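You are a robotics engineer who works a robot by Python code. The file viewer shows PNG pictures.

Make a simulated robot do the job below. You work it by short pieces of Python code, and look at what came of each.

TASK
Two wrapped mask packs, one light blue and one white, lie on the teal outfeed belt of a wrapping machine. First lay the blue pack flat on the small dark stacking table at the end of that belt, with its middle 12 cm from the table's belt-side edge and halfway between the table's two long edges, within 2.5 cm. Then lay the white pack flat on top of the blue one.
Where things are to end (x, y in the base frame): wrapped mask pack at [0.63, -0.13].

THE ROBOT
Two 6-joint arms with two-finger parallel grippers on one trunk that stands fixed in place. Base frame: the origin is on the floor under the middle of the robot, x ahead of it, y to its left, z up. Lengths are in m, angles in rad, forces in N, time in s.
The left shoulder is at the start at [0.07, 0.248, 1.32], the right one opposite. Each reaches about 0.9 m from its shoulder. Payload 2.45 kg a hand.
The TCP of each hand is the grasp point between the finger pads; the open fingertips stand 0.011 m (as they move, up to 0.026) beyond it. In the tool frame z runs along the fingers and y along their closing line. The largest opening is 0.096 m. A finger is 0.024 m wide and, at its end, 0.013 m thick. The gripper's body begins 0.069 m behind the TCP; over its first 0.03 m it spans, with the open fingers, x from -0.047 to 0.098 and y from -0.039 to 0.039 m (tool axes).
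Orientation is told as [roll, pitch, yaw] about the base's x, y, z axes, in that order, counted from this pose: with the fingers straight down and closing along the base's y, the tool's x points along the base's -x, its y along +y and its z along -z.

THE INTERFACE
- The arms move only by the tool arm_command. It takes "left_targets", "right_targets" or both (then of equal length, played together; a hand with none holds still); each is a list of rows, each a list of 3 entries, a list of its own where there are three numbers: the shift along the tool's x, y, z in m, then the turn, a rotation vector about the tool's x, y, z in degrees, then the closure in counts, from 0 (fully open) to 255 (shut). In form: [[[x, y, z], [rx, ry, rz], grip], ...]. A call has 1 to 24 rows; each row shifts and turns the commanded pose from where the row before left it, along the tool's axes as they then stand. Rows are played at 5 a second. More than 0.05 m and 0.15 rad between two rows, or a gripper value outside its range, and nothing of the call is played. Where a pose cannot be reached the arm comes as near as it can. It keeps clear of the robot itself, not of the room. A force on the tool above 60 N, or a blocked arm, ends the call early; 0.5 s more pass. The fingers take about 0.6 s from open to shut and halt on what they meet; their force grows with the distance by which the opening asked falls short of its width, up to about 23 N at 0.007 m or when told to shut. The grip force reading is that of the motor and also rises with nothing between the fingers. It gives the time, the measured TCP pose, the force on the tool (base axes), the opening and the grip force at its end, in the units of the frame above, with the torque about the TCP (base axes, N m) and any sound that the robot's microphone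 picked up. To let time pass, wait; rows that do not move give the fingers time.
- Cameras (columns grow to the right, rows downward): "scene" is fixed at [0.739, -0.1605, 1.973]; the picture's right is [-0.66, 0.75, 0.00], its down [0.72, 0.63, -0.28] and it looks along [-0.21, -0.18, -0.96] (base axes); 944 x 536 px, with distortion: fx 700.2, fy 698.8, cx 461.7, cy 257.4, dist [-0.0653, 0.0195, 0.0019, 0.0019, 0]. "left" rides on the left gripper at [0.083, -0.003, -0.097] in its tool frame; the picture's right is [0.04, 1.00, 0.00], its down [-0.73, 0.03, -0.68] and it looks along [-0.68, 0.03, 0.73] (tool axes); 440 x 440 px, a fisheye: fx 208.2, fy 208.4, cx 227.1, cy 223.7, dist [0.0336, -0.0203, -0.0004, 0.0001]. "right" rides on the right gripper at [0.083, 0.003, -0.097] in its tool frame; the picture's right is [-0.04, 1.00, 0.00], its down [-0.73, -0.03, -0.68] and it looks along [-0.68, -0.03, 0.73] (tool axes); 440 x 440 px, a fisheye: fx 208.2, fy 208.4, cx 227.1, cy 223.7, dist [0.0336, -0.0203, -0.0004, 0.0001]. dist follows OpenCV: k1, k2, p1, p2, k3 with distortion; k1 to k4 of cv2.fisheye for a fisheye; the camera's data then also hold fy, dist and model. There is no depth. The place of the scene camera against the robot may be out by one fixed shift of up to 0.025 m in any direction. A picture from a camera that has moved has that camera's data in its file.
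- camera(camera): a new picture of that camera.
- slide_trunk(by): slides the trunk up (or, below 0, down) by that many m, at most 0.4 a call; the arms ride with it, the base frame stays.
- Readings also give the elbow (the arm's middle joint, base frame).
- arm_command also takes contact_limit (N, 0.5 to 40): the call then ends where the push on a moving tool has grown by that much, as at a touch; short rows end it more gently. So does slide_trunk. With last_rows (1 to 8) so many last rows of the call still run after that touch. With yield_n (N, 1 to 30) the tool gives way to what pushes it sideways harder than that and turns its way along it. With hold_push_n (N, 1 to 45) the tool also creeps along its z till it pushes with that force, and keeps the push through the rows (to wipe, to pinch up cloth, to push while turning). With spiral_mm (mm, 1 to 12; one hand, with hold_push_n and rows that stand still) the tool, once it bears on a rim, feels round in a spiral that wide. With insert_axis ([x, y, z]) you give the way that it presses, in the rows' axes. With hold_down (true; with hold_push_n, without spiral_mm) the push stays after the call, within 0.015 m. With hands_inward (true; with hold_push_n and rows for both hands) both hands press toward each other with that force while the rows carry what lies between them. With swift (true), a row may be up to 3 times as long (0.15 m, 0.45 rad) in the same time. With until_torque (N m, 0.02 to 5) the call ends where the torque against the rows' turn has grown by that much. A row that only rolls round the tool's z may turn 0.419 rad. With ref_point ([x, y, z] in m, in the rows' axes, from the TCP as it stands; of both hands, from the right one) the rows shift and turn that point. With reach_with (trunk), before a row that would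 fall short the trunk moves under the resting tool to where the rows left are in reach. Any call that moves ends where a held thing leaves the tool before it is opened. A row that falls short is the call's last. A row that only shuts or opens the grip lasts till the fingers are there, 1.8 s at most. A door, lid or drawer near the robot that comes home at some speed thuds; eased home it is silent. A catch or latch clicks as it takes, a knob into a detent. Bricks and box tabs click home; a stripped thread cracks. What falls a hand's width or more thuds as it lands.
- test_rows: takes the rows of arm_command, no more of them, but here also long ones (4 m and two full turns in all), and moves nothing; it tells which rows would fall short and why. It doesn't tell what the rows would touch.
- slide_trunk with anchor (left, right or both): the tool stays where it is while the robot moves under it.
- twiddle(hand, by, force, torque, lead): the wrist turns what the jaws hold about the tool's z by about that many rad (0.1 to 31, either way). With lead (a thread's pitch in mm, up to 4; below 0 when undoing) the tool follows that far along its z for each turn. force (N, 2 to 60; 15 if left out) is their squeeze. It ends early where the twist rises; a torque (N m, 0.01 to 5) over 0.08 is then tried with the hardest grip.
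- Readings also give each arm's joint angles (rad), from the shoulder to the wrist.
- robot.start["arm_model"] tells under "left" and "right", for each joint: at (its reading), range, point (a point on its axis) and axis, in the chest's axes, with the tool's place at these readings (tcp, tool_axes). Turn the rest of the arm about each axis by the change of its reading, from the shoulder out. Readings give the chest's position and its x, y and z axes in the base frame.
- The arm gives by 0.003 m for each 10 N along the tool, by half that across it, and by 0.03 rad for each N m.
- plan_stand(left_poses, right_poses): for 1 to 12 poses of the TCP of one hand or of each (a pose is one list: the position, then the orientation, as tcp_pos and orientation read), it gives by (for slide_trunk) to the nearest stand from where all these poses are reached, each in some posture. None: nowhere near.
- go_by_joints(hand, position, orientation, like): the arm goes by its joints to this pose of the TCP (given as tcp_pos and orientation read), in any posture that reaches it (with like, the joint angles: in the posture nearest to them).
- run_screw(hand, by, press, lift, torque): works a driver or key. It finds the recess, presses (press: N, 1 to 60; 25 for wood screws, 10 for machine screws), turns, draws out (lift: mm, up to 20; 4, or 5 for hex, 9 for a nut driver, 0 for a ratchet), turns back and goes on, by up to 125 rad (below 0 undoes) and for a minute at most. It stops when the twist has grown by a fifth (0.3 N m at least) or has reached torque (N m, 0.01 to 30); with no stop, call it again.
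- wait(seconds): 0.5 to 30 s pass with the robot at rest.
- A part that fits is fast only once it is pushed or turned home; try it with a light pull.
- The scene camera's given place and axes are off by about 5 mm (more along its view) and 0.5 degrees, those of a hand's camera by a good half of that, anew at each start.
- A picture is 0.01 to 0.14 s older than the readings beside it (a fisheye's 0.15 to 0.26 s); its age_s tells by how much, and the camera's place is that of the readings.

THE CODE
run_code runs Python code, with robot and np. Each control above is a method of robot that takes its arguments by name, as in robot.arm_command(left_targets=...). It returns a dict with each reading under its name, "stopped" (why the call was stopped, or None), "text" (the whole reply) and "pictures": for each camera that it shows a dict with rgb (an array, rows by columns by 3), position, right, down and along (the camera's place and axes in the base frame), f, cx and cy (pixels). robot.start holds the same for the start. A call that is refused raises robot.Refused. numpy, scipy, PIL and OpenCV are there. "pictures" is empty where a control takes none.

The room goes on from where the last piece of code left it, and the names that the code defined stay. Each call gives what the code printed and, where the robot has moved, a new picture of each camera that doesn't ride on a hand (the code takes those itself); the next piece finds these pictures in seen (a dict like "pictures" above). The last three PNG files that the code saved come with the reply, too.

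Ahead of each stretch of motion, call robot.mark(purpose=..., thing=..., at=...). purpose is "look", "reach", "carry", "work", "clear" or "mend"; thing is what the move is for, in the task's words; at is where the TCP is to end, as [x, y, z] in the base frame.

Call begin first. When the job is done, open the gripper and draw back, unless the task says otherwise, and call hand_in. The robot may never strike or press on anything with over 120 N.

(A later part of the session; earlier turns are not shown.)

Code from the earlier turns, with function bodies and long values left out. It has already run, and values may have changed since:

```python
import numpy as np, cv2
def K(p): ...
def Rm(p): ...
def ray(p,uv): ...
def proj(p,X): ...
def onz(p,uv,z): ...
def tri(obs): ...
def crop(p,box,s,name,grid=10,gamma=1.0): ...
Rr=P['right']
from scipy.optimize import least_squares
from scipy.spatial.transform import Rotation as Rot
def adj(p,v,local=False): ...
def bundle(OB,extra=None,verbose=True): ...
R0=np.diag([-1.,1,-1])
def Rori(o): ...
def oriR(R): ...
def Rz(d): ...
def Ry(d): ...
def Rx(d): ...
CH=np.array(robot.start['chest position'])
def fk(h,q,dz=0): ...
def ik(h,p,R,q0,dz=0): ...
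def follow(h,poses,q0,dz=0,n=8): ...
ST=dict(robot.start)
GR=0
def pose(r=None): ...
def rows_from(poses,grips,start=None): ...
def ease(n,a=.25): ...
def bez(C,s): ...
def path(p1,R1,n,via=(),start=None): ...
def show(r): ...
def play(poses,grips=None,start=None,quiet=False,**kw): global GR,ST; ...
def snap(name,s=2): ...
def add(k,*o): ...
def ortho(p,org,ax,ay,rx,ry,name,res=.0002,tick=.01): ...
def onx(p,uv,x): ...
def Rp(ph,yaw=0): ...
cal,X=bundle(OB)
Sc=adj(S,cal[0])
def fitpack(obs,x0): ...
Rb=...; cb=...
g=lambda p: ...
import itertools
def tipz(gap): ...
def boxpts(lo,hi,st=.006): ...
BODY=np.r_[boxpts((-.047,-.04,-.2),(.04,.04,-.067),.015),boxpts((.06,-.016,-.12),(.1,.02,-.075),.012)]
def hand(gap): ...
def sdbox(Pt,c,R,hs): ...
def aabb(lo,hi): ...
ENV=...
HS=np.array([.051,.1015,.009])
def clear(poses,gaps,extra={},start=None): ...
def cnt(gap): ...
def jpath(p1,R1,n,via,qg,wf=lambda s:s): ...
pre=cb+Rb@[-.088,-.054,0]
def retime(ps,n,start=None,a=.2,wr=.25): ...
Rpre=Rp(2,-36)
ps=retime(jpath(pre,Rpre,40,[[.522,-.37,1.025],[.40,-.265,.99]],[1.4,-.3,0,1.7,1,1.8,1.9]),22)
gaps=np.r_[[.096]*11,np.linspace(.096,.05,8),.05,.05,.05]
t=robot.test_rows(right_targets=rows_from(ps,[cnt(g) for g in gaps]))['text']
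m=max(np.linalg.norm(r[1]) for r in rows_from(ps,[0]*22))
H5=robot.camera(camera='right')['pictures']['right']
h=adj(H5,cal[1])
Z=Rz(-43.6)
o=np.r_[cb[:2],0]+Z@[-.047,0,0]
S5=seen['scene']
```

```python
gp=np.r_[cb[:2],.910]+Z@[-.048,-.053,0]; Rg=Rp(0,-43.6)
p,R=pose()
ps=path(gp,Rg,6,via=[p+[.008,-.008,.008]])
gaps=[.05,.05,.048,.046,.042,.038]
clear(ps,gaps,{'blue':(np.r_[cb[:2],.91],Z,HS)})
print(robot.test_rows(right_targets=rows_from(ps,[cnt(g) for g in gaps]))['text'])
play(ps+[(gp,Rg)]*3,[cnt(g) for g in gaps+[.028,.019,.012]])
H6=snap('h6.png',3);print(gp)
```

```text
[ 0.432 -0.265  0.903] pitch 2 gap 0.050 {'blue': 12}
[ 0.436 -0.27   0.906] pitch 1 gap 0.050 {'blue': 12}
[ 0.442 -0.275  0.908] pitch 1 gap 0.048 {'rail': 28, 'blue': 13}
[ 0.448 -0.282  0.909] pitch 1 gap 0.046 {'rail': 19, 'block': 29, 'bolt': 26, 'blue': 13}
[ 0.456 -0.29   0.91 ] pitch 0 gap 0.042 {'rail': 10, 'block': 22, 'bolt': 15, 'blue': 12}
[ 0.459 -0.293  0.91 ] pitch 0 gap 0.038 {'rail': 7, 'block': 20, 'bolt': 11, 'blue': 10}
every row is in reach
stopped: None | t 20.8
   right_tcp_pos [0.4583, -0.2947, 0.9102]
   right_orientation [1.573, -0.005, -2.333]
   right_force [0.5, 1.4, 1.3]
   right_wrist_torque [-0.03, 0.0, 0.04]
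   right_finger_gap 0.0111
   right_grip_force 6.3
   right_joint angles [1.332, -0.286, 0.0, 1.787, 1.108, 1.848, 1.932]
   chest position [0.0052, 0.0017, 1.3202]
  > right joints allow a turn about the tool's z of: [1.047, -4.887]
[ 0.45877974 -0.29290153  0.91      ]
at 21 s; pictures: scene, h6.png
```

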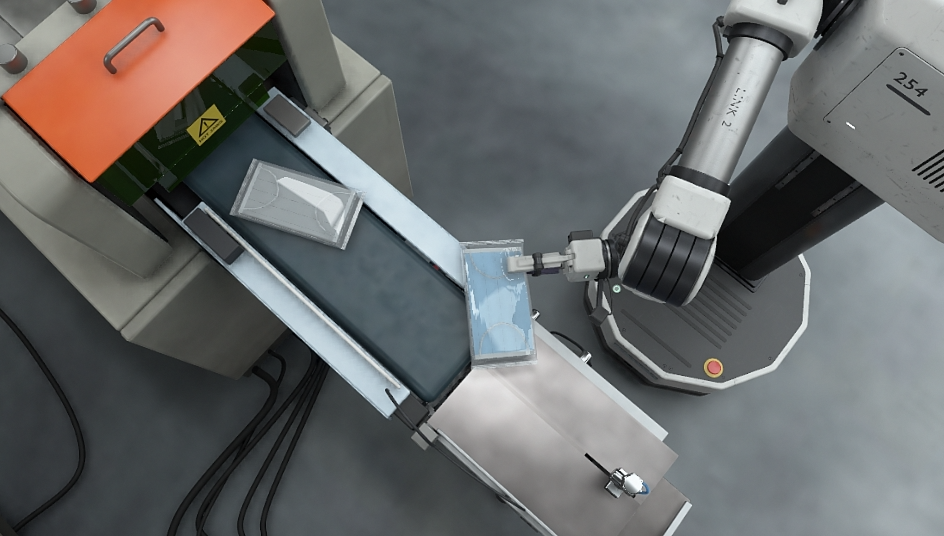

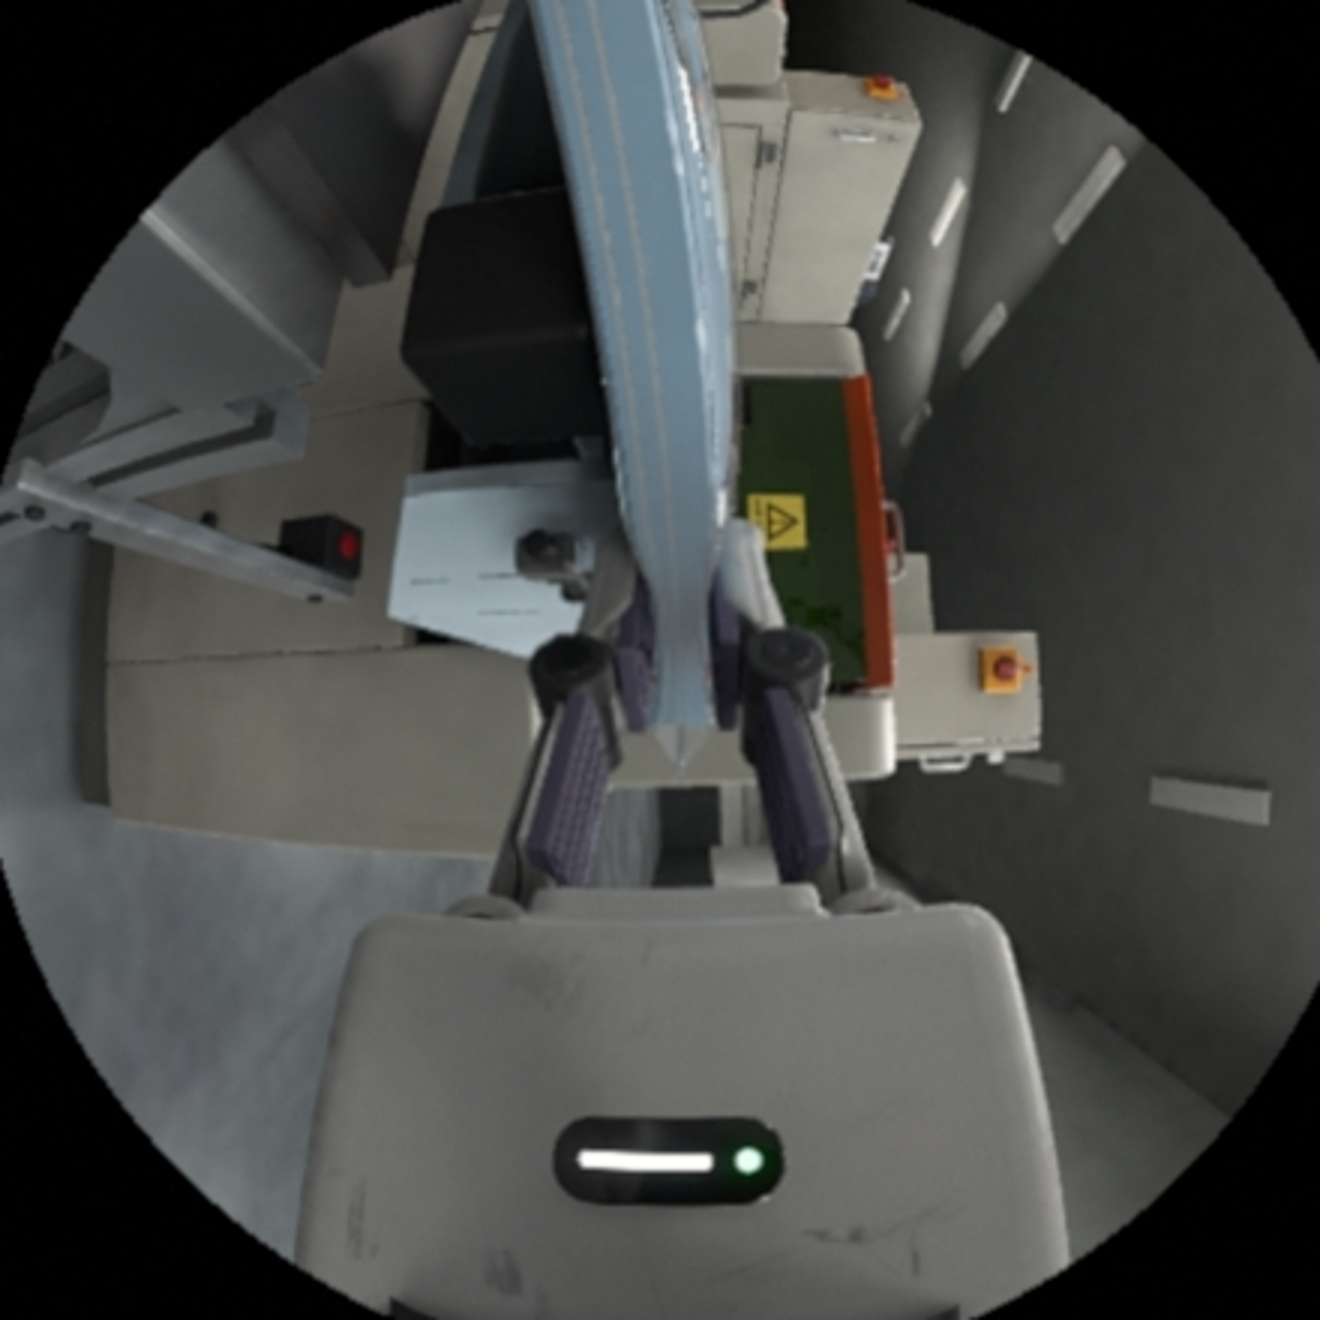

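```python
p,R=pose()
t1=np.array([.577,-.183,.935]); R1=Rp(4,0)
rv=Rot.from_matrix(R1@R.T).as_rotvec()
ps=[(bez([p,p+[.0,0,.085],[.55,-.215,.975],t1],s),Rot.from_rotvec(rv*(3*s*s-2*s**3)).as_matrix()@R) for s in ease(16)]
t=robot.test_rows(right_targets=rows_from(ps,[GR]*16))['text'];print(t)
if t.startswith('every'):
    robot.mark(purpose='carry',thing='blue mask pack',at=[.58,-.183,.89])
    play(ps)
    H7=snap('h7.png',3)
```

```text
every row is in reach
stopped: None | t 24.7
   right_tcp_pos [0.5755, -0.1821, 0.9336]
   right_orientation [1.507, 0.001, -1.568]
   right_force [-0.3, -0.4, -0.6]
   right_wrist_torque [-0.01, 0.01, 0.02]
   right_finger_gap 0.0111
   right_grip_force 7.0
   right_joint angles [1.478, -0.194, 0.0, 1.805, 0.197, 1.833, 1.62]
   chest position [0.0061, 0.0006, 1.321]
  > right joints allow a turn about the tool's z of: [1.396, -4.538]
at 25 s; pictures: scene, h7.png
```

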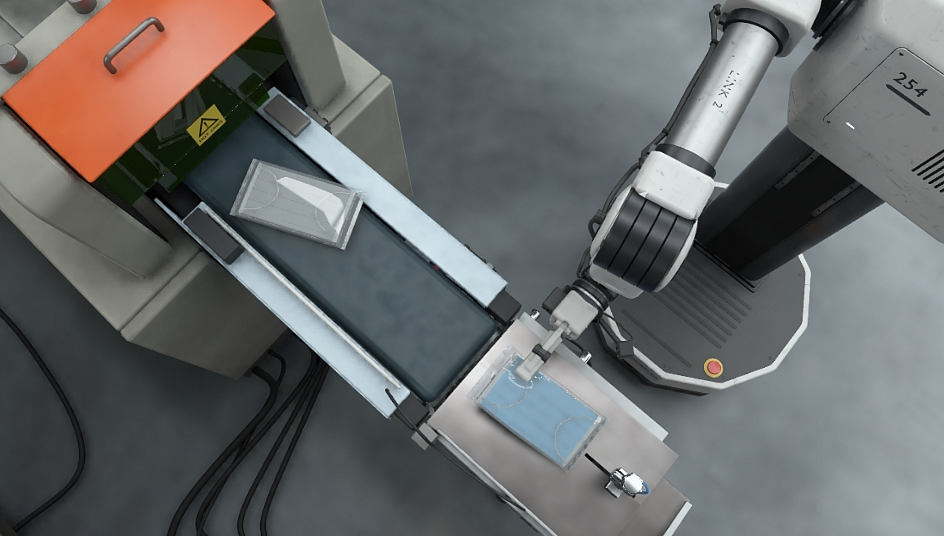

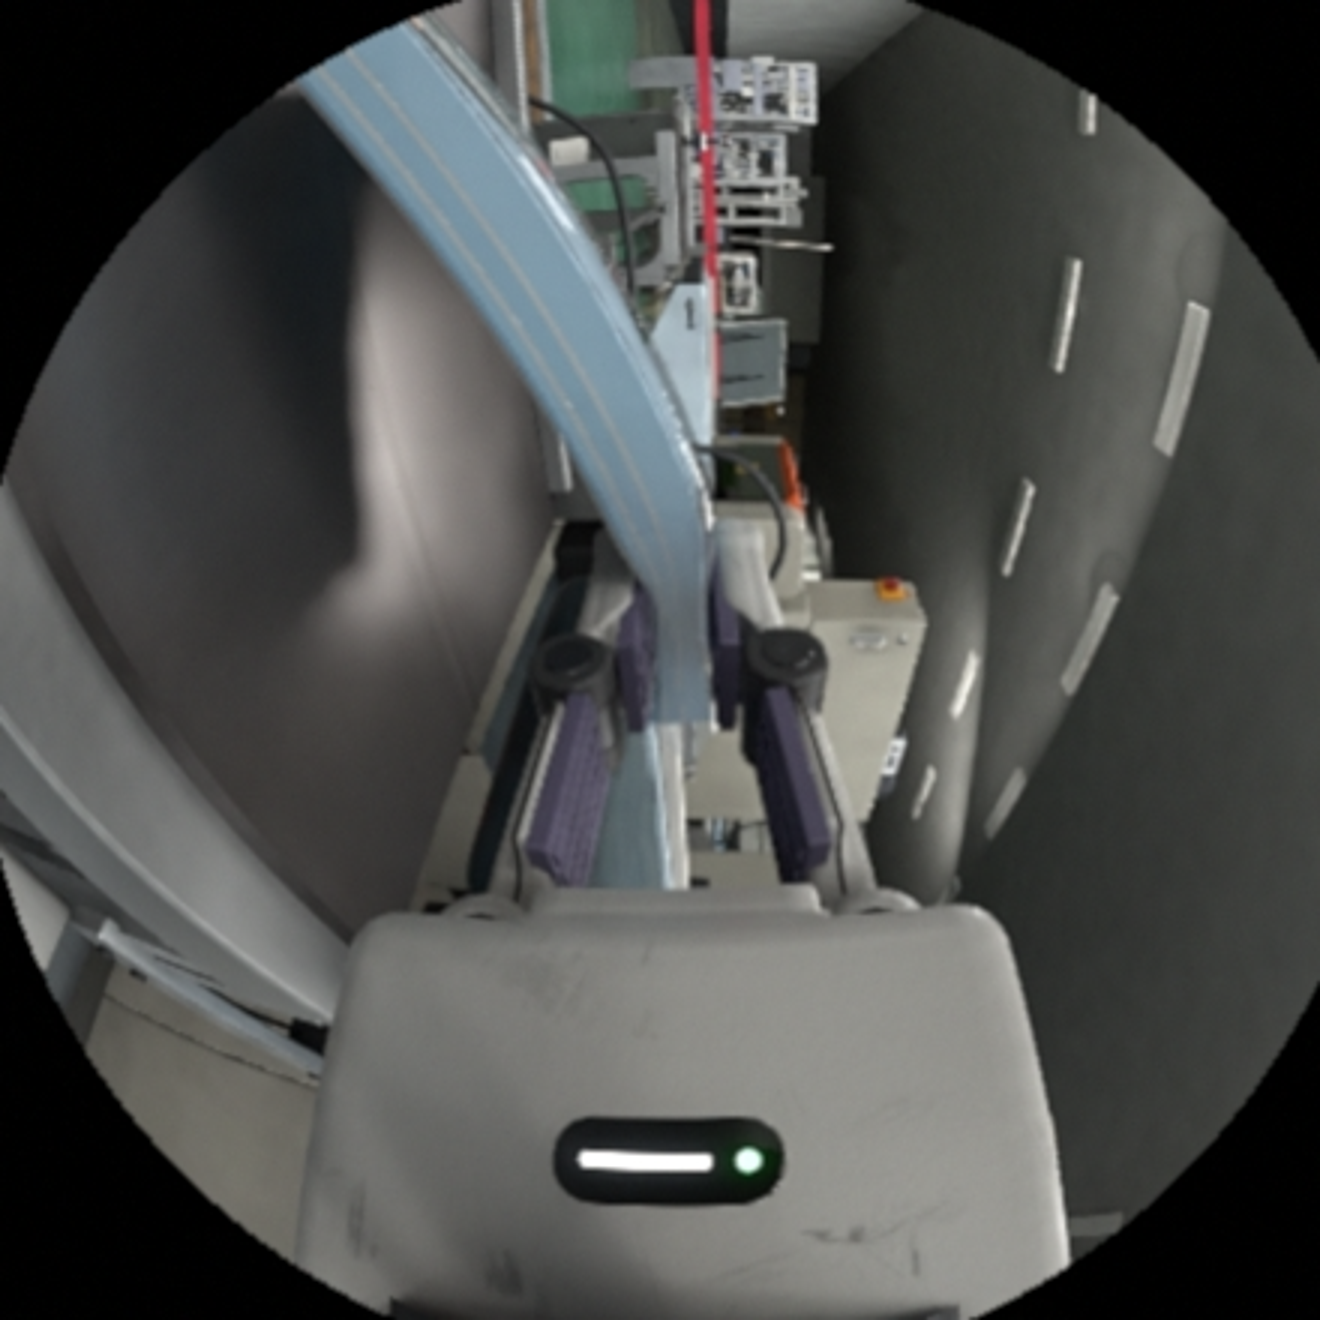

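```python
S7=robot.camera(camera='scene')['pictures']['scene']
ortho(adj(S7,cal[0]),[0,0,.854],[1,0,0],[0,1,0],(.48,.78),(-.29,.02),'b.png',res=.00028)
crop(S7,(450,320,630,490),7,'a.png')
h=adj(H7,cal[1])
ortho(h,[.577,0,0],[0,1,0],[0,0,1],(-.26,0),(.83,.96),'c.png',res=.0002)
```

```text
at 26 s; pictures: b.png, a.png, c.png
```

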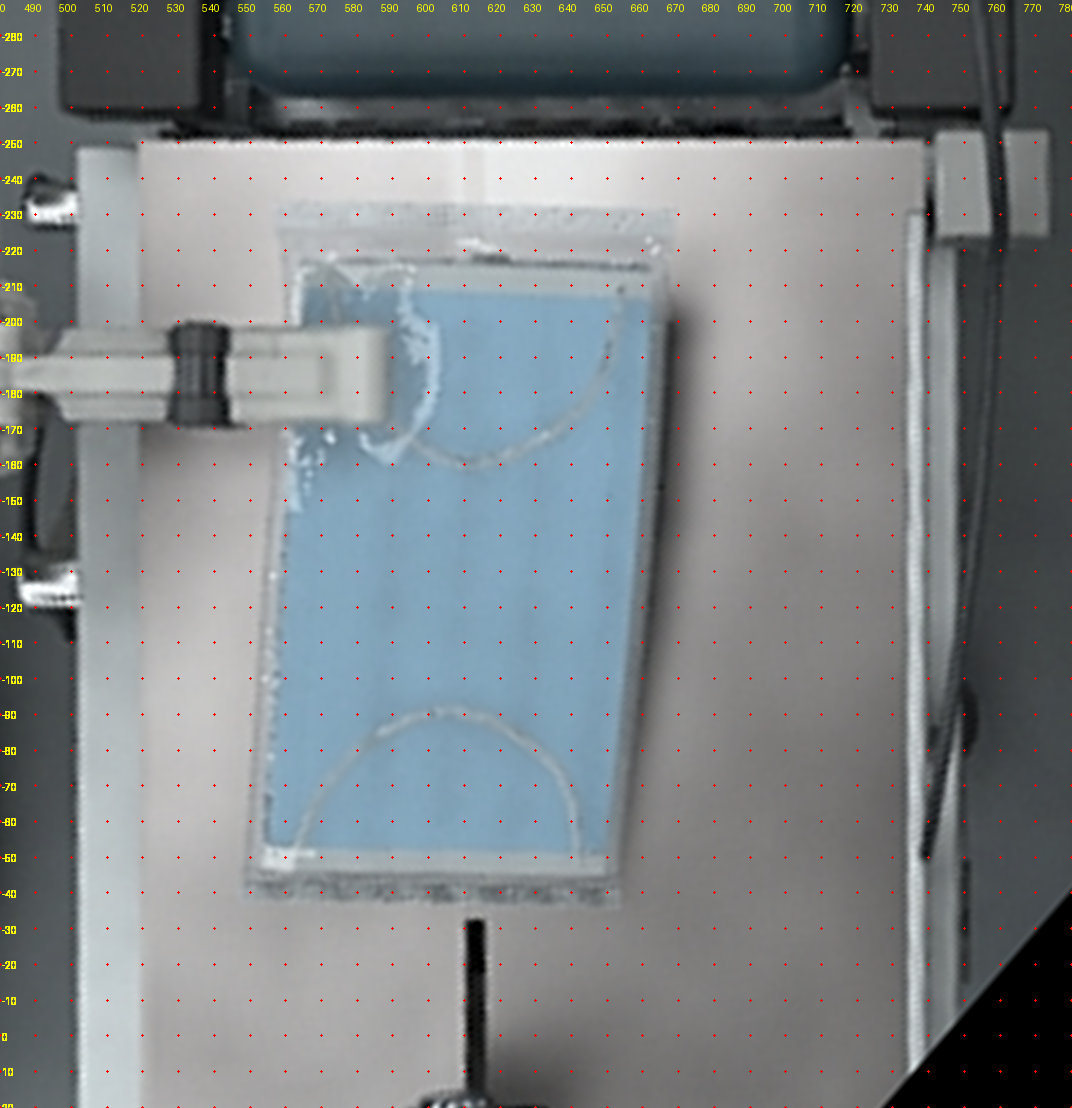

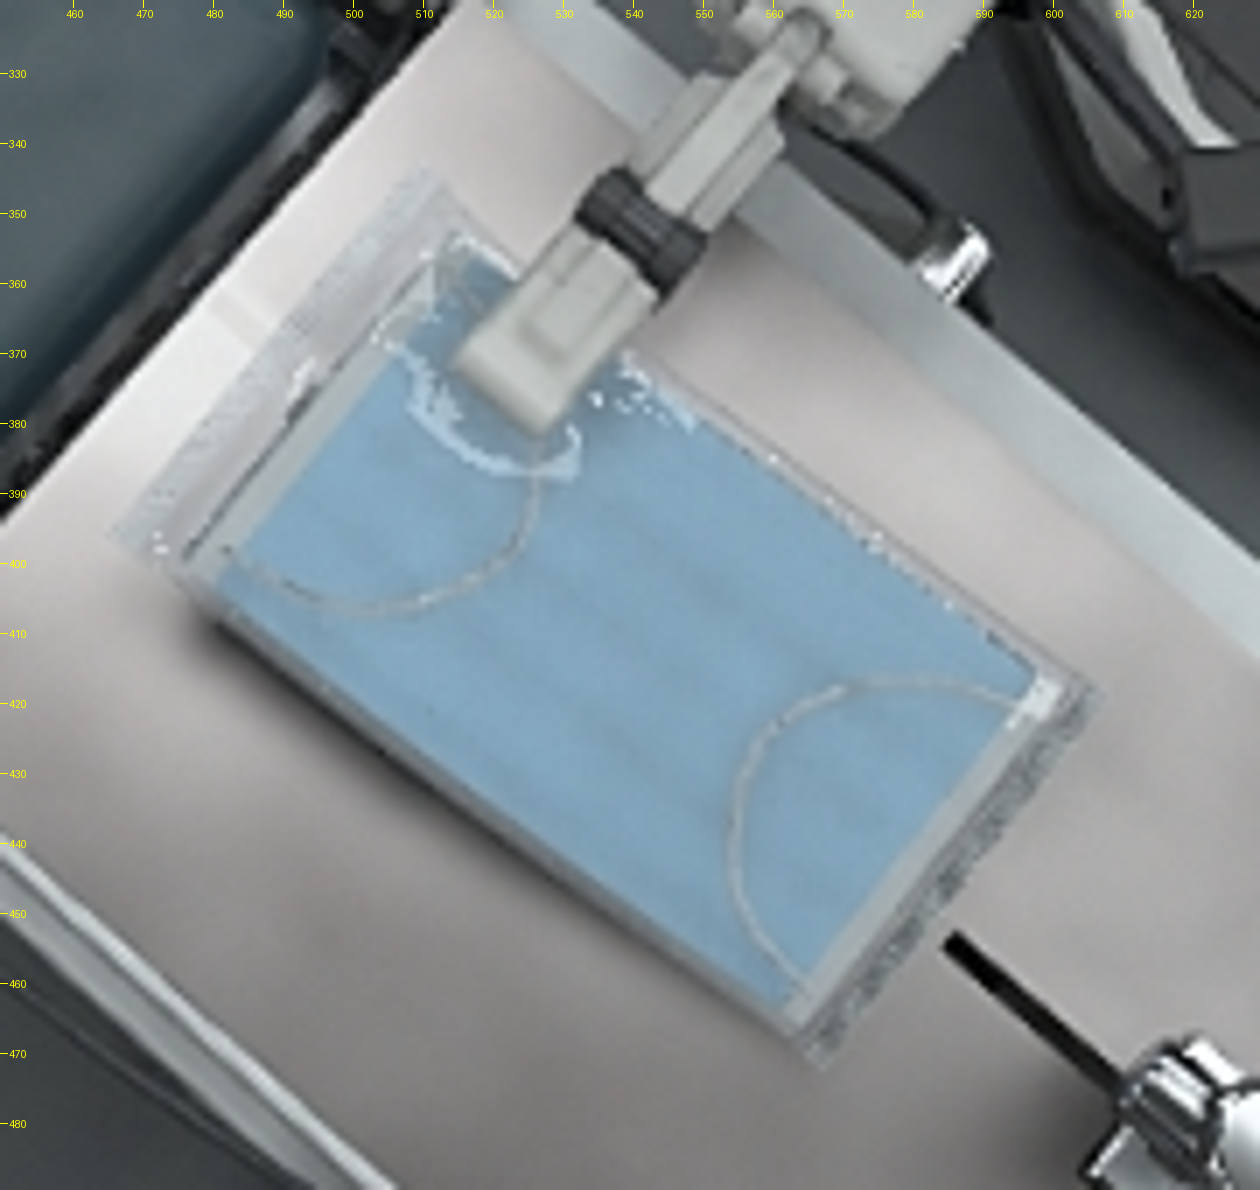

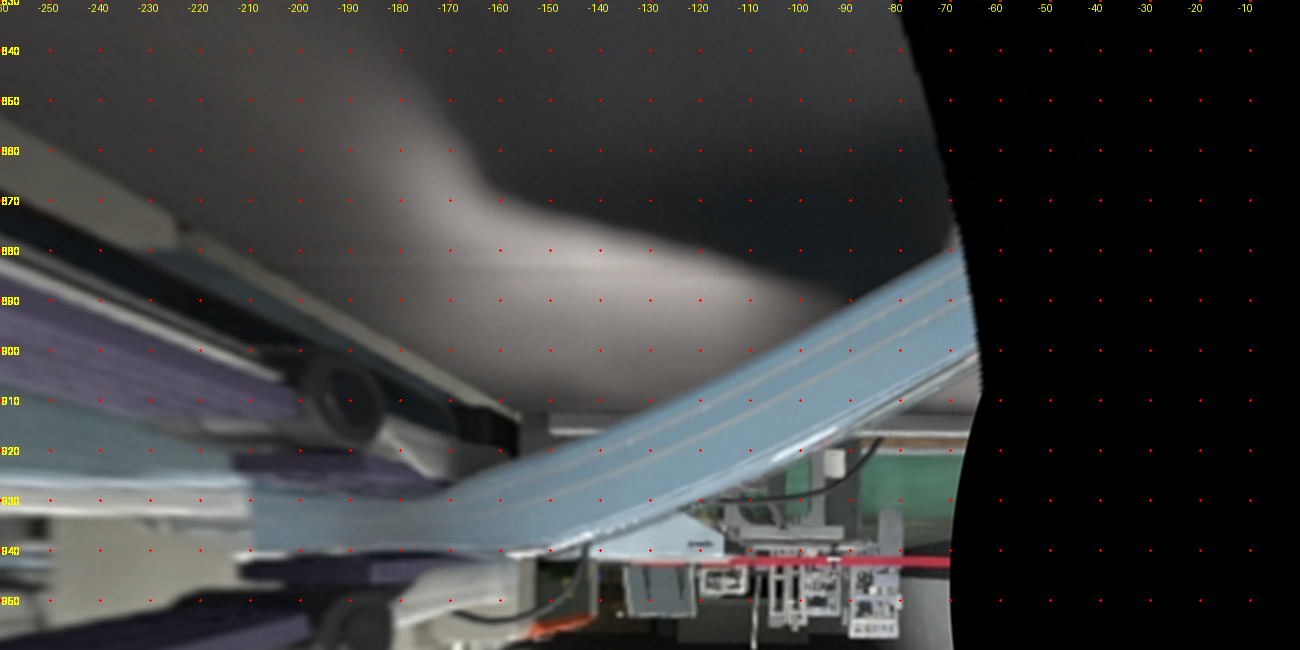

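```python
p,R=pose()
t1=np.array([.585,-.186,.884]); R1=Rp(14,-4)
ps=path(t1,R1,8,via=[[.586,-.184,.925]])
clear(ps[-2:],[.011]*2)
t=robot.test_rows(right_targets=rows_from(ps,[GR]*8))['text'];print(t)
if t.startswith('every'):
    play(ps)
    H8=snap('h8.png',3)
    S8=robot.camera(camera='scene')['pictures']['scene']
    ortho(adj(S8,cal[0]),[0,0,.866],[1,0,0],[0,1,0],(.48,.78),(-.29,.02),'b.png',res=.00028)
```

```text
[ 0.585 -0.186  0.887] pitch 14 gap 0.011 {'block': 28, 'table': 8, 'lip': 19}
[ 0.585 -0.186  0.884] pitch 14 gap 0.011 {'block': 28, 'table': 5, 'lip': 16}
every row is in reach
stopped: None | t 27.8
   right_tcp_pos [0.5845, -0.1856, 0.8852]
   right_orientation [1.326, 0.004, -1.641]
   right_force [-0.3, -0.7, -0.2]
   right_wrist_torque [0.01, 0.01, 0.01]
   right_finger_gap 0.0111
   right_grip_force 6.7
   right_joint angles [1.454, -0.209, 0.0, 1.716, 0.274, 1.587, 1.623]
   chest position [0.006, 0.0006, 1.321]
  > right joints allow a turn about the tool's z of: [1.396, -4.538]
at 28 s; pictures: scene, h8.png, b.png
```

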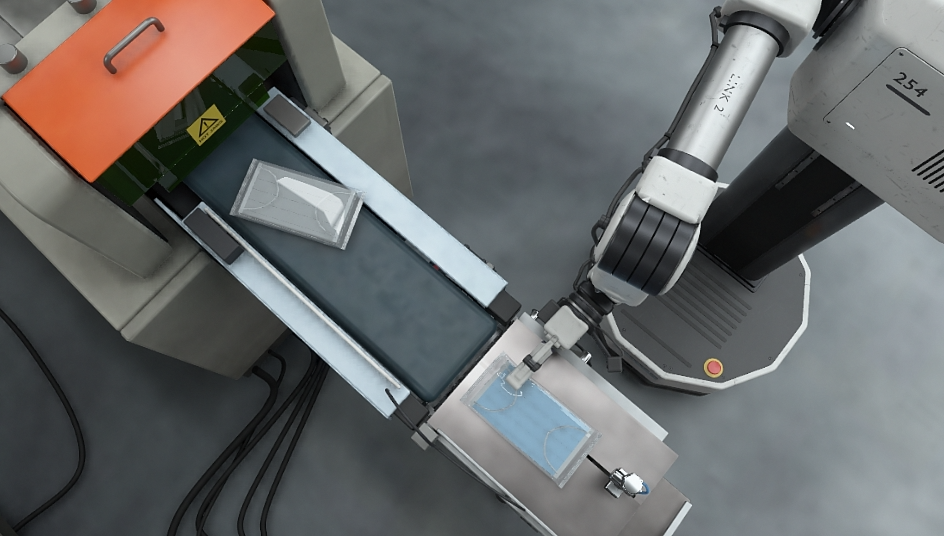

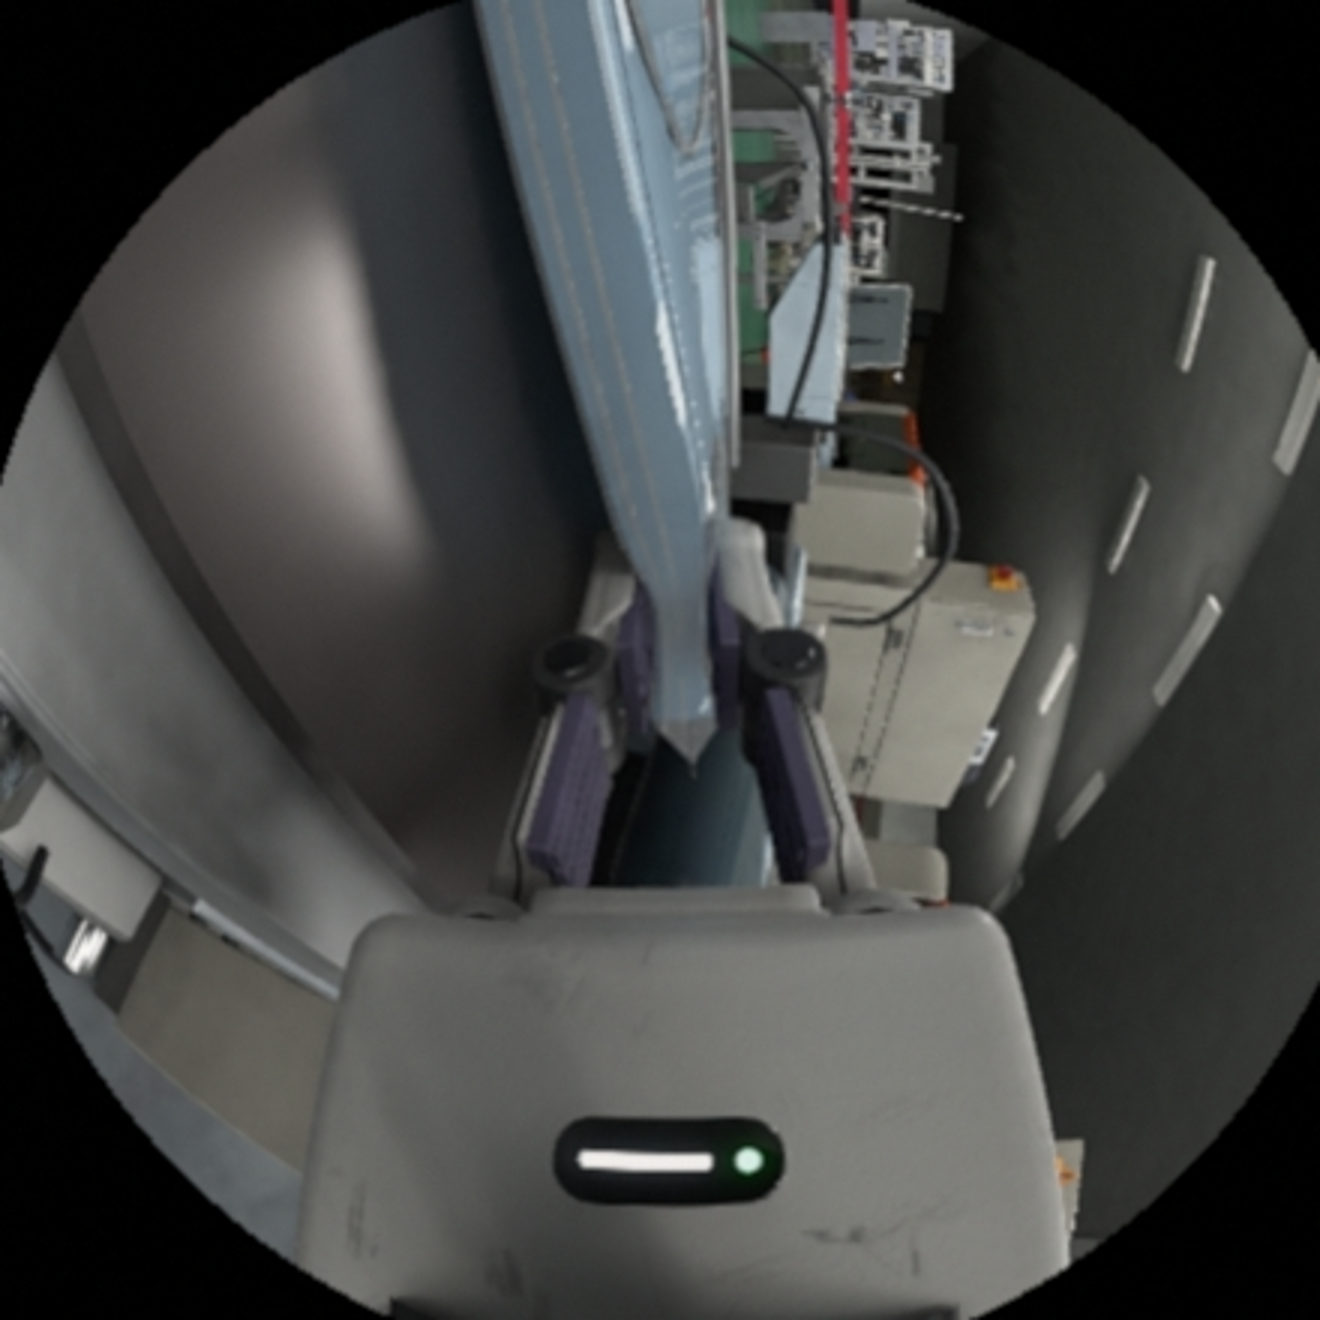

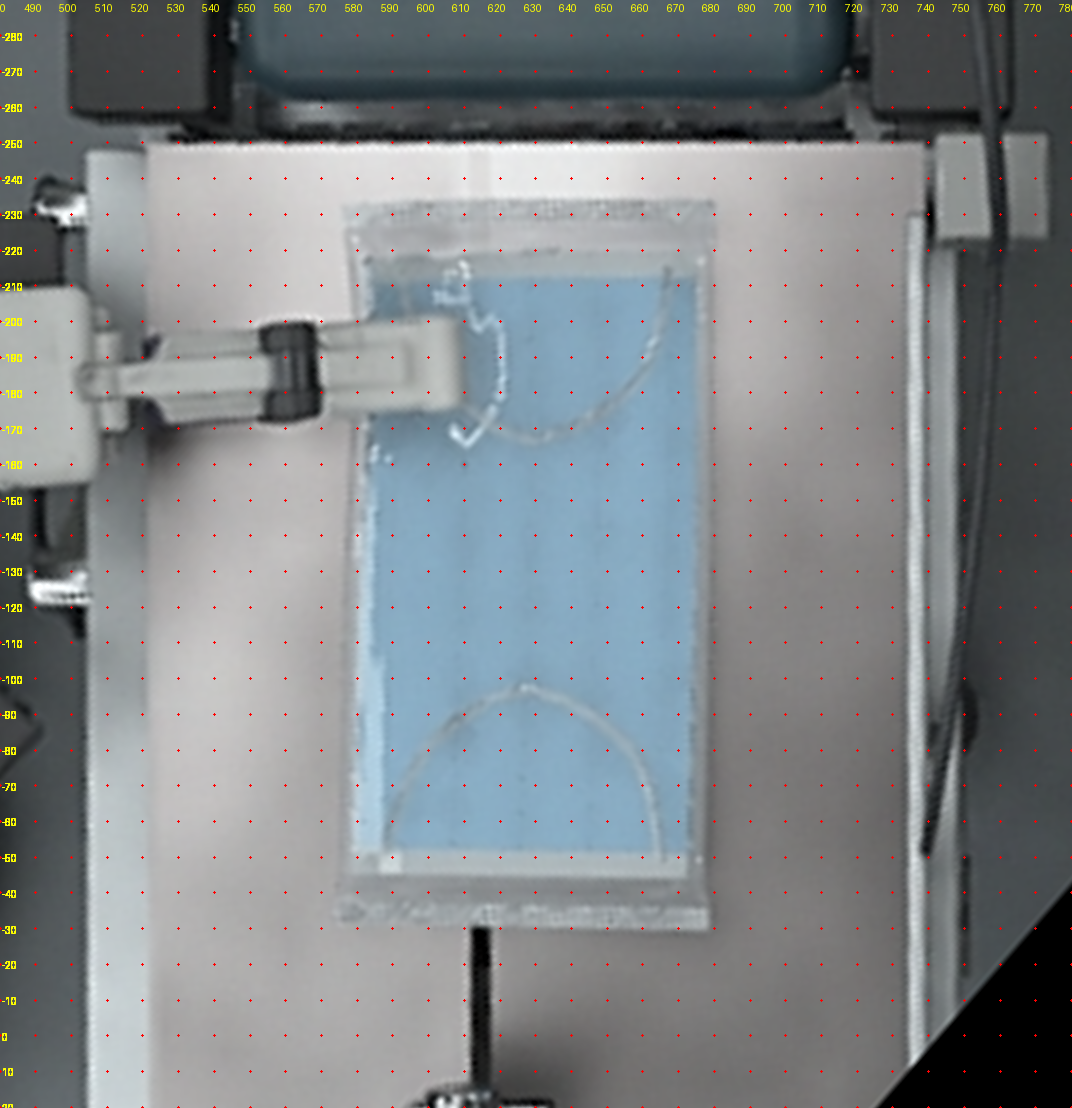

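```python
def lowtip(g): return np.array([0,-(g/2+.0125),tipz(g)])
p,R=pose(); c0=p+R@lowtip(.011); print(c0)
G=[.018,.026,.033,.038,.04,.04,.04,.04,.04,.04]
PH=[15,19,25,32,39,45,50,53,55,56]
DX=[0,0,.001,.004,.010,.018,.028,.038,.046,.05]
DZ=[0,0,0,0,0,0,0,0,.001,.003]
ps=[(c0+[-dx,0,dz]-Rp(ph,-4)@lowtip(g),Rp(ph,-4)) for g,ph,dx,dz in zip(G,PH,DX,DZ)]
clear(ps,G)
gr=[cnt(g) for g in [.016]+[(a+b)/2 for a,b in zip(G,G[1:])]]
t=robot.test_rows(right_targets=rows_from(ps,gr))['text'];print(t)
if t.startswith('every'):
    robot.mark(purpose='clear',thing='blue mask pack',at=ps[-1][0].tolist())
    play(ps,gr)
    H9=snap('h9.png',3)
    S9=robot.camera(camera='scene')['pictures']['scene']
    ortho(adj(S9,cal[0]),[0,0,.866],[1,0,0],[0,1,0],(.48,.78),(-.29,.02),'b.png',res=.00028)
```

```text
[ 0.60392732 -0.18687222  0.86178365]
[ 0.585 -0.186  0.889] pitch 15 gap 0.018 {'block': 28, 'table': 6, 'lip': 23}
[ 0.588 -0.186  0.894] pitch 19 gap 0.026 {'block': 28, 'table': 6}
[ 0.592 -0.186  0.899] pitch 25 gap 0.033 {'block': 28, 'table': 6}
[ 0.595 -0.187  0.902] pitch 32 gap 0.038 {'table': 6}
[ 0.595 -0.187  0.903] pitch 39 gap 0.040 {'table': 6}
[ 0.591 -0.187  0.903] pitch 45 gap 0.040 {'table': 6}
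[ 0.585 -0.187  0.902] pitch 50 gap 0.040 {'table': 6}
[ 0.577 -0.188  0.902] pitch 53 gap 0.040 {'table': 6}
[ 0.57  -0.188  0.902] pitch 55 gap 0.040 {'table': 7}
[ 0.567 -0.188  0.904] pitch 56 gap 0.040 {'table': 9}
every row is in reach
stopped: None | t 30.2
   right_tcp_pos [0.5687, -0.1907, 0.9041]
   right_orientation [0.592, -0.006, -1.639]
   right_force [-0.5, 0.8, -0.7]
   right_wrist_torque [0.0, -0.02, -0.03]
   right_finger_gap 0.0395
   right_grip_force 0.0
   right_joint angles [1.845, -0.22, 0.0, 1.895, 0.187, 0.639, 1.684]
   chest position [0.0061, 0.0006, 1.321]
  > right joints allow a turn about the tool's z of: [1.222, -4.538]
at 30 s; pictures: scene, h9.png, b.png
```

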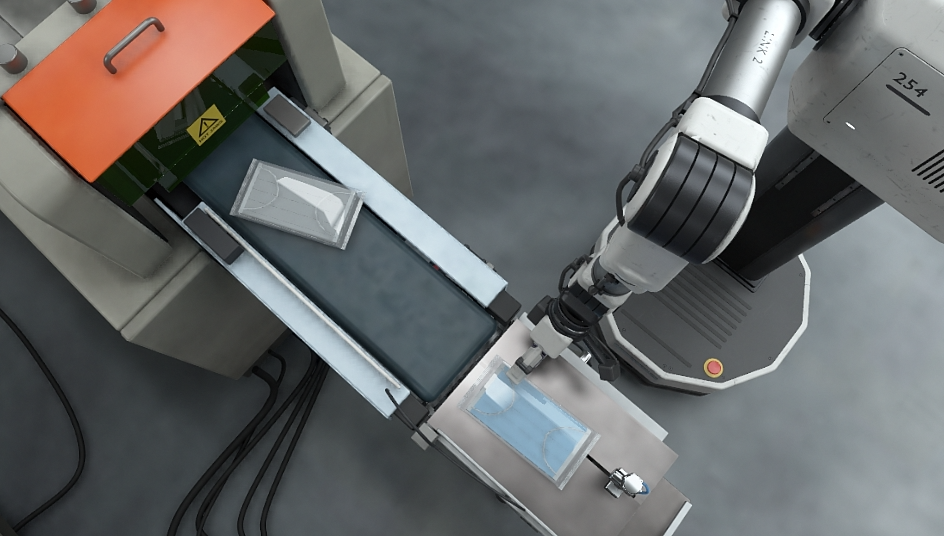

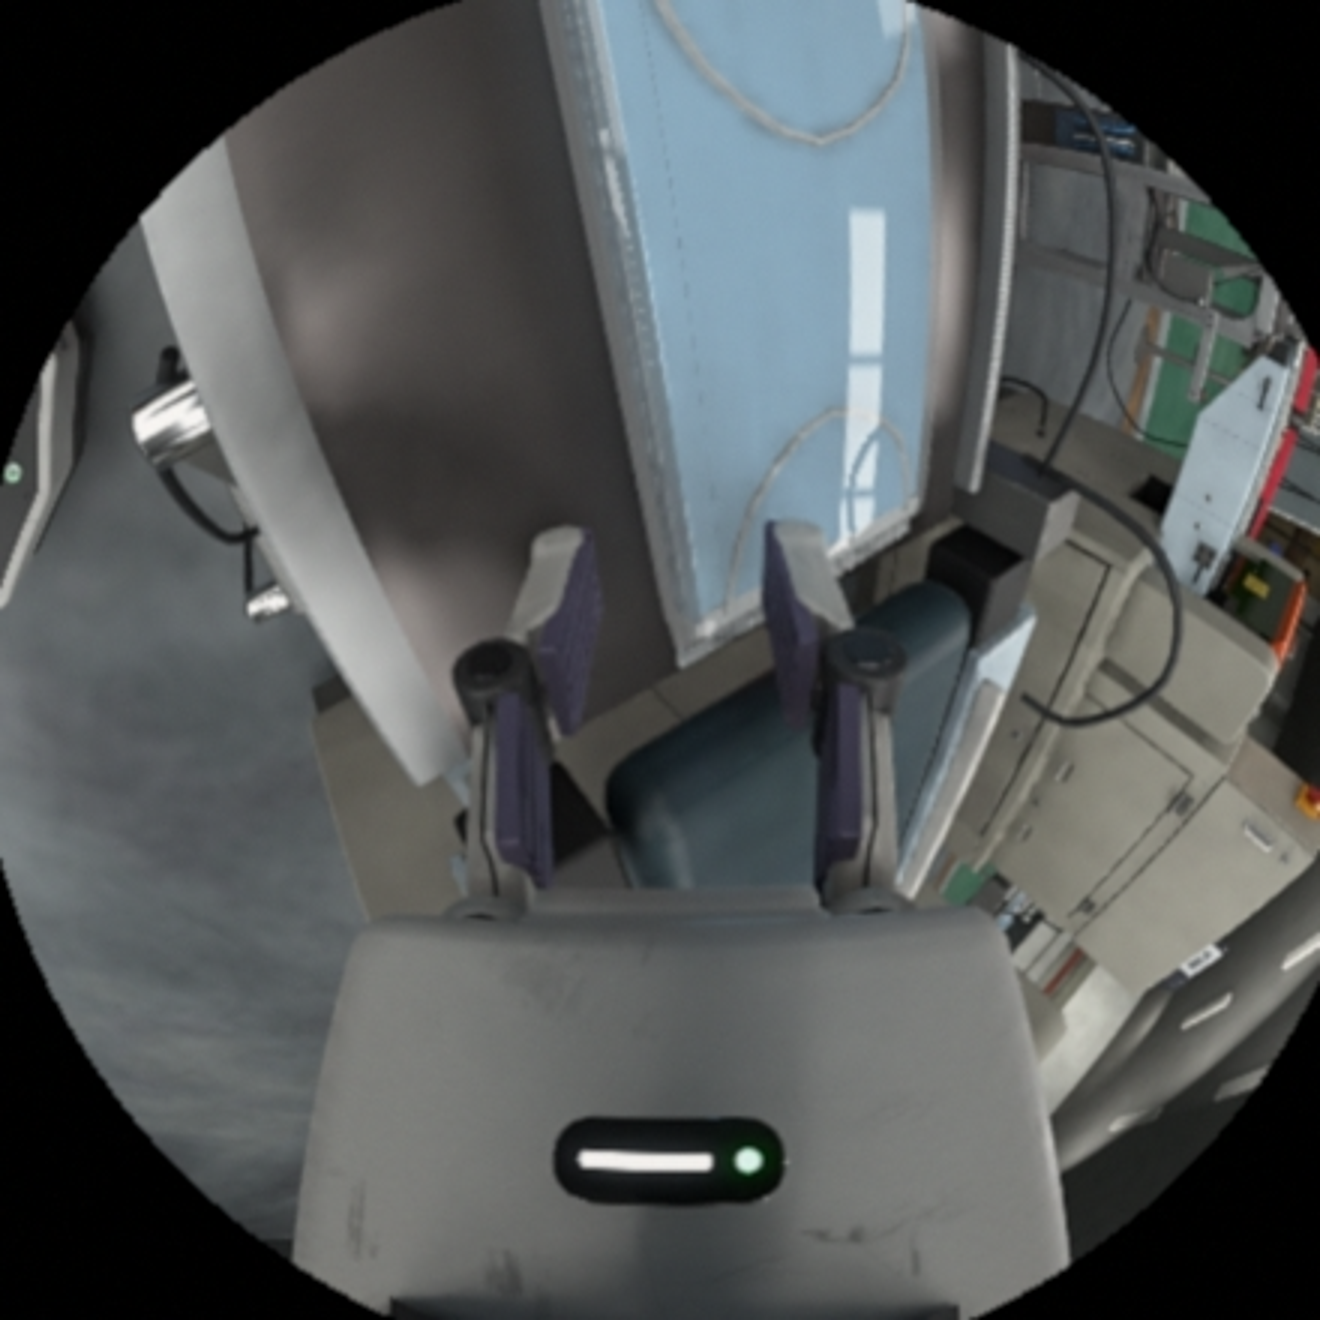

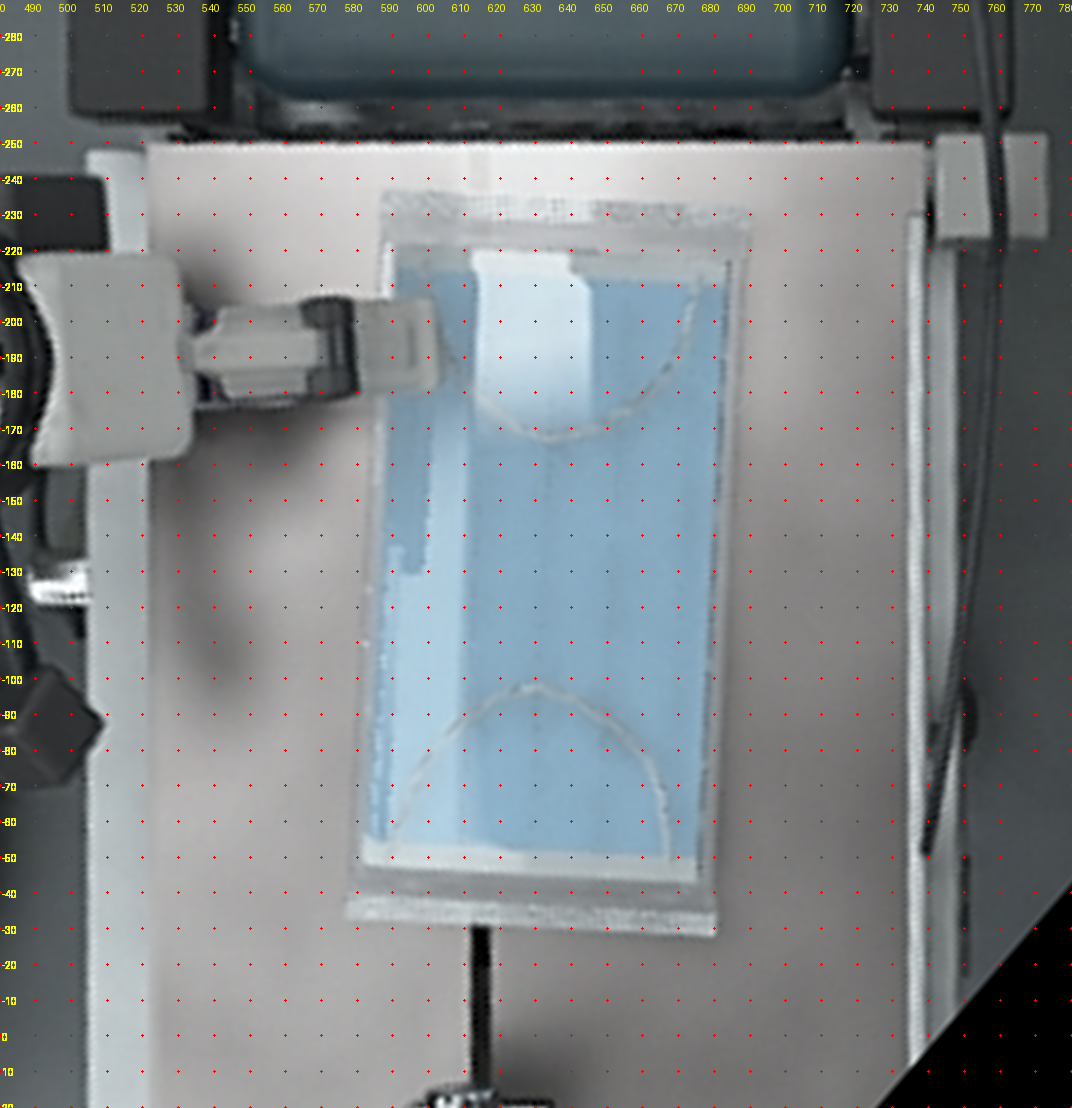

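```python
ortho(adj(S9,cal[0]),[0,0,.908],[1,0,0],[0,1,0],(.44,.80),(-.88,-.48),'b.png',res=.00035)
Rc=adj(Rr,cal[1])
for k,a,b in [('blk out',(311,121),(112,168)),('blk in',(295,135),(116.5,184.5)),('lid near',(275,13),(27,212)),('lid far',(91,182),(114,323)),('label',(207,124),(91,245))]:
    print(k,tri([(Sc,a),(Rc,b)]))
cw=np.array([.6195,-.6415,.909]); yw=23.7
def pushpose(c,yaw,lean,flip,back=0,dy=0,gap=.096,zlow=.9035):
    R=Rz(yaw)@Ry(-lean)@Rz(180 if flip else 0)@R0
    corner=np.array([-.012 if flip else .012,0,tipz(gap)])   # the fingers' lowest edge, on the side toward the pack
    off=.050+(.917-zlow)*np.tan(np.radians(lean))+back
    pc=np.r_[c[:2],zlow]+Rz(yaw)@[off,dy,0]
    return pc-R@corner,R
for flip in (0,1):
  for lean in (20,25,30):
    for dz in (0,-.05,-.1):
        a=pushpose(cw,yw,lean,flip,.008,.015,gap=.08); b=pushpose(np.array([.513,-.62]),3,lean,flip,0,.015,gap=.08)
        qa,e=ik('right',*a,[1.6,.6,0,.6,-1.2,-.5,-1.+3.14*flip+1],dz)
        qa2,e2=ik('right',*a,[1.6,.6,0,.6,.8,-.5,-2+3.14*flip],dz)
        qb,eb=ik('right',*b,qa2,dz)
        print(flip,lean,dz,a[0].round(3),qa.round(2),round(e,3),qa2.round(2),round(e2,3),qb.round(2),round(eb,3))
```

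```text
blk out (array([ 0.4986217 , -0.72893568,  0.90272501]), [np.float64(0.0014985040844512627), np.float64(0.0014985040844513098)])
blk in (array([ 0.53645226, -0.72772773,  0.9095778 ]), [np.float64(0.0011100995338177496), np.float64(0.0011100995338180417)])
lid near (array([ 0.45388384, -0.79649388,  1.09320856]), [np.float64(0.0038202226008997625), np.float64(0.003820222600899854)])
lid far (array([ 0.80819673, -0.78709636,  1.1129941 ]), [np.float64(0.0013185196968886954), np.float64(0.0013185196968888322)])
label (array([ 0.63144667, -0.80028007,  1.00009301]), [np.float64(0.00019907924604108953), np.float64(0.0001990792460411214)])
0 20 0 [ 0.676 -0.6    0.925] [ 1.31  0.58  0.    0.18  0.51 -1.02 -1.2 ] 0.001 [ 1.31  0.58  0.    0.18  0.51 -1.02 -1.2 ] 0.001 [ 1.86  0.79  0.    1.25  0.18 -0.3  -1.01] 0.0
0 20 -0.05 [ 0.676 -0.6    0.925] [ 1.6   0.62  0.    0.55  0.36 -0.9  -1.24] 0.0 [ 1.6   0.62  0.    0.55  0.36 -0.9  -1.24] 0.0 [ 2.03  0.84  0.    1.33 -0.21 -0.33 -0.68] 0.0
0 20 -0.1 [ 0.676 -0.6    0.925] [ 1.76  0.64  0.    0.67  0.24 -0.89 -1.19] 0.0 [ 1.76  0.64  0.    0.67  0.24 -0.89 -1.19] 0.0 [ 2.19  0.88  0.    1.39 -0.5  -0.41 -0.45] 0.0
0 25 0 [ 0.675 -0.601  0.925] [ 1.43  0.61  0.    0.42  0.6  -0.88 -1.37] 0.0 [ 1.43  0.61  0.    0.42  0.6  -0.88 -1.37] 0.0 [ 1.88  0.82  0.    1.3   0.51 -0.23 -1.37] 0.0
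0 25 -0.05 [ 0.675 -0.601  0.925] [ 1.64  0.65  0.    0.65  0.47 -0.82 -1.36] 0.0 [ 1.64  0.65  0.    0.65  0.47 -0.82 -1.36] 0.0 [ 2.05  0.88  0.    1.39 -0.09 -0.23 -0.84] 0.0
0 25 -0.1 [ 0.675 -0.601  0.925] [ 1.8   0.67  0.    0.76  0.34 -0.81 -1.3 ] 0.0 [ 1.8   0.67  0.    0.76  0.34 -0.81 -1.3 ] 0.0 [ 2.22  0.93  0.    1.44 -0.53 -0.31 -0.46] 0.0
0 30 0 [ 0.675 -0.601  0.925] [ 1.46  0.64  0.    0.52  0.73 -0.82 -1.52] 0.0 [ 1.46  0.64  0.    0.52  0.73 -0.82 -1.52] 0.0 [ 1.88  0.85  0.    1.34  1.03 -0.21 -1.91] 0.0
0 30 -0.05 [ 0.675 -0.601  0.925] [ 1.66  0.67  0.    0.72  0.6  -0.77 -1.5 ] 0.0 [ 1.66  0.67  0.    0.72  0.6  -0.77 -1.5 ] 0.0 [ 2.07  0.92  0.    1.43  0.26 -0.15 -1.23] 0.0
0 30 -0.1 [ 0.675 -0.601  0.925] [ 1.82  0.7   0.    0.82  0.46 -0.75 -1.43] 0.0 [ 1.82  0.7   0.    0.82  0.46 -0.75 -1.43] 0.0 [ 2.24  0.98  0.    1.49 -0.54 -0.21 -0.49] 0.0
1 20 0 [ 0.676 -0.6    0.925] [ 1.31  0.58  0.    0.18  0.51 -1.02  1.94] 0.001 [ 1.31  0.58  0.    0.18  0.51 -1.02  1.94] 0.001 [ 1.86  0.79  0.    1.25  0.18 -0.3   2.13] 0.0
1 20 -0.05 [ 0.676 -0.6    0.925] [ 1.6   0.62  0.    0.55  0.36 -0.9   1.9 ] 0.0 [ 1.6   0.62  0.    0.55  0.36 -0.9   1.9 ] 0.0 [ 2.03  0.84  0.    1.33 -0.21 -0.33  2.46] 0.0
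1 20 -0.1 [ 0.676 -0.6    0.925] [ 1.76  0.64  0.    0.68  0.24 -0.89  1.95] 0.0 [ 1.76  0.64  0.    0.68  0.24 -0.89  1.95] 0.0 [ 2.19  0.88  0.    1.39 -0.5  -0.41  2.69] 0.0
1 25 0 [ 0.675 -0.601  0.925] [ 1.43  0.61  0.    0.42  0.6  -0.88  1.77] 0.0 [ 1.43  0.61  0.    0.42  0.6  -0.88  1.77] 0.0 [ 1.88  0.82  0.    1.3   0.51 -0.23  1.77] 0.0
1 25 -0.05 [ 0.675 -0.601  0.925] [ 1.64  0.65  0.    0.65  0.47 -0.82  1.78] 0.0 [ 1.64  0.65  0.    0.65  0.47 -0.82  1.78] 0.0 [ 2.05  0.88  0.    1.39 -0.09 -0.23  2.3 ] 0.0
1 25 -0.1 [ 0.675 -0.601  0.925] [ 1.8   0.67  0.    0.76  0.34 -0.81  1.84] 0.0 [ 1.8   0.67  0.    0.76  0.34 -0.81  1.84] 0.0 [ 2.22  0.93  0.    1.44 -0.53 -0.31  2.69] 0.0
1 30 0 [ 0.675 -0.601  0.925] [ 1.46  0.64  0.    0.53  0.73 -0.82  1.63] 0.0 [ 1.46  0.64  0.    0.53  0.73 -0.82  1.63] 0.0 [ 1.88  0.85  0.    1.34  1.03 -0.21  1.23] 0.0
1 30 -0.05 [ 0.675 -0.601  0.925] [ 1.66  0.67  0.    0.72  0.6  -0.77  1.64] 0.0 [ 1.66  0.67  0.    0.72  0.6  -0.77  1.64] 0.0 [ 2.07  0.92  0.    1.43  0.26 -0.15  1.92] 0.0
1 30 -0.1 [ 0.675 -0.601  0.925] [ 1.82  0.7   0.    0.82  0.46 -0.75  1.72] 0.0 [ 1.82  0.7   0.    0.82  0.46 -0.75  1.72] 0.0 [ 2.24  0.98  0.    1.49 -0.55 -0.21  2.66] 0.0
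at 30 s; pictures: b.png
```

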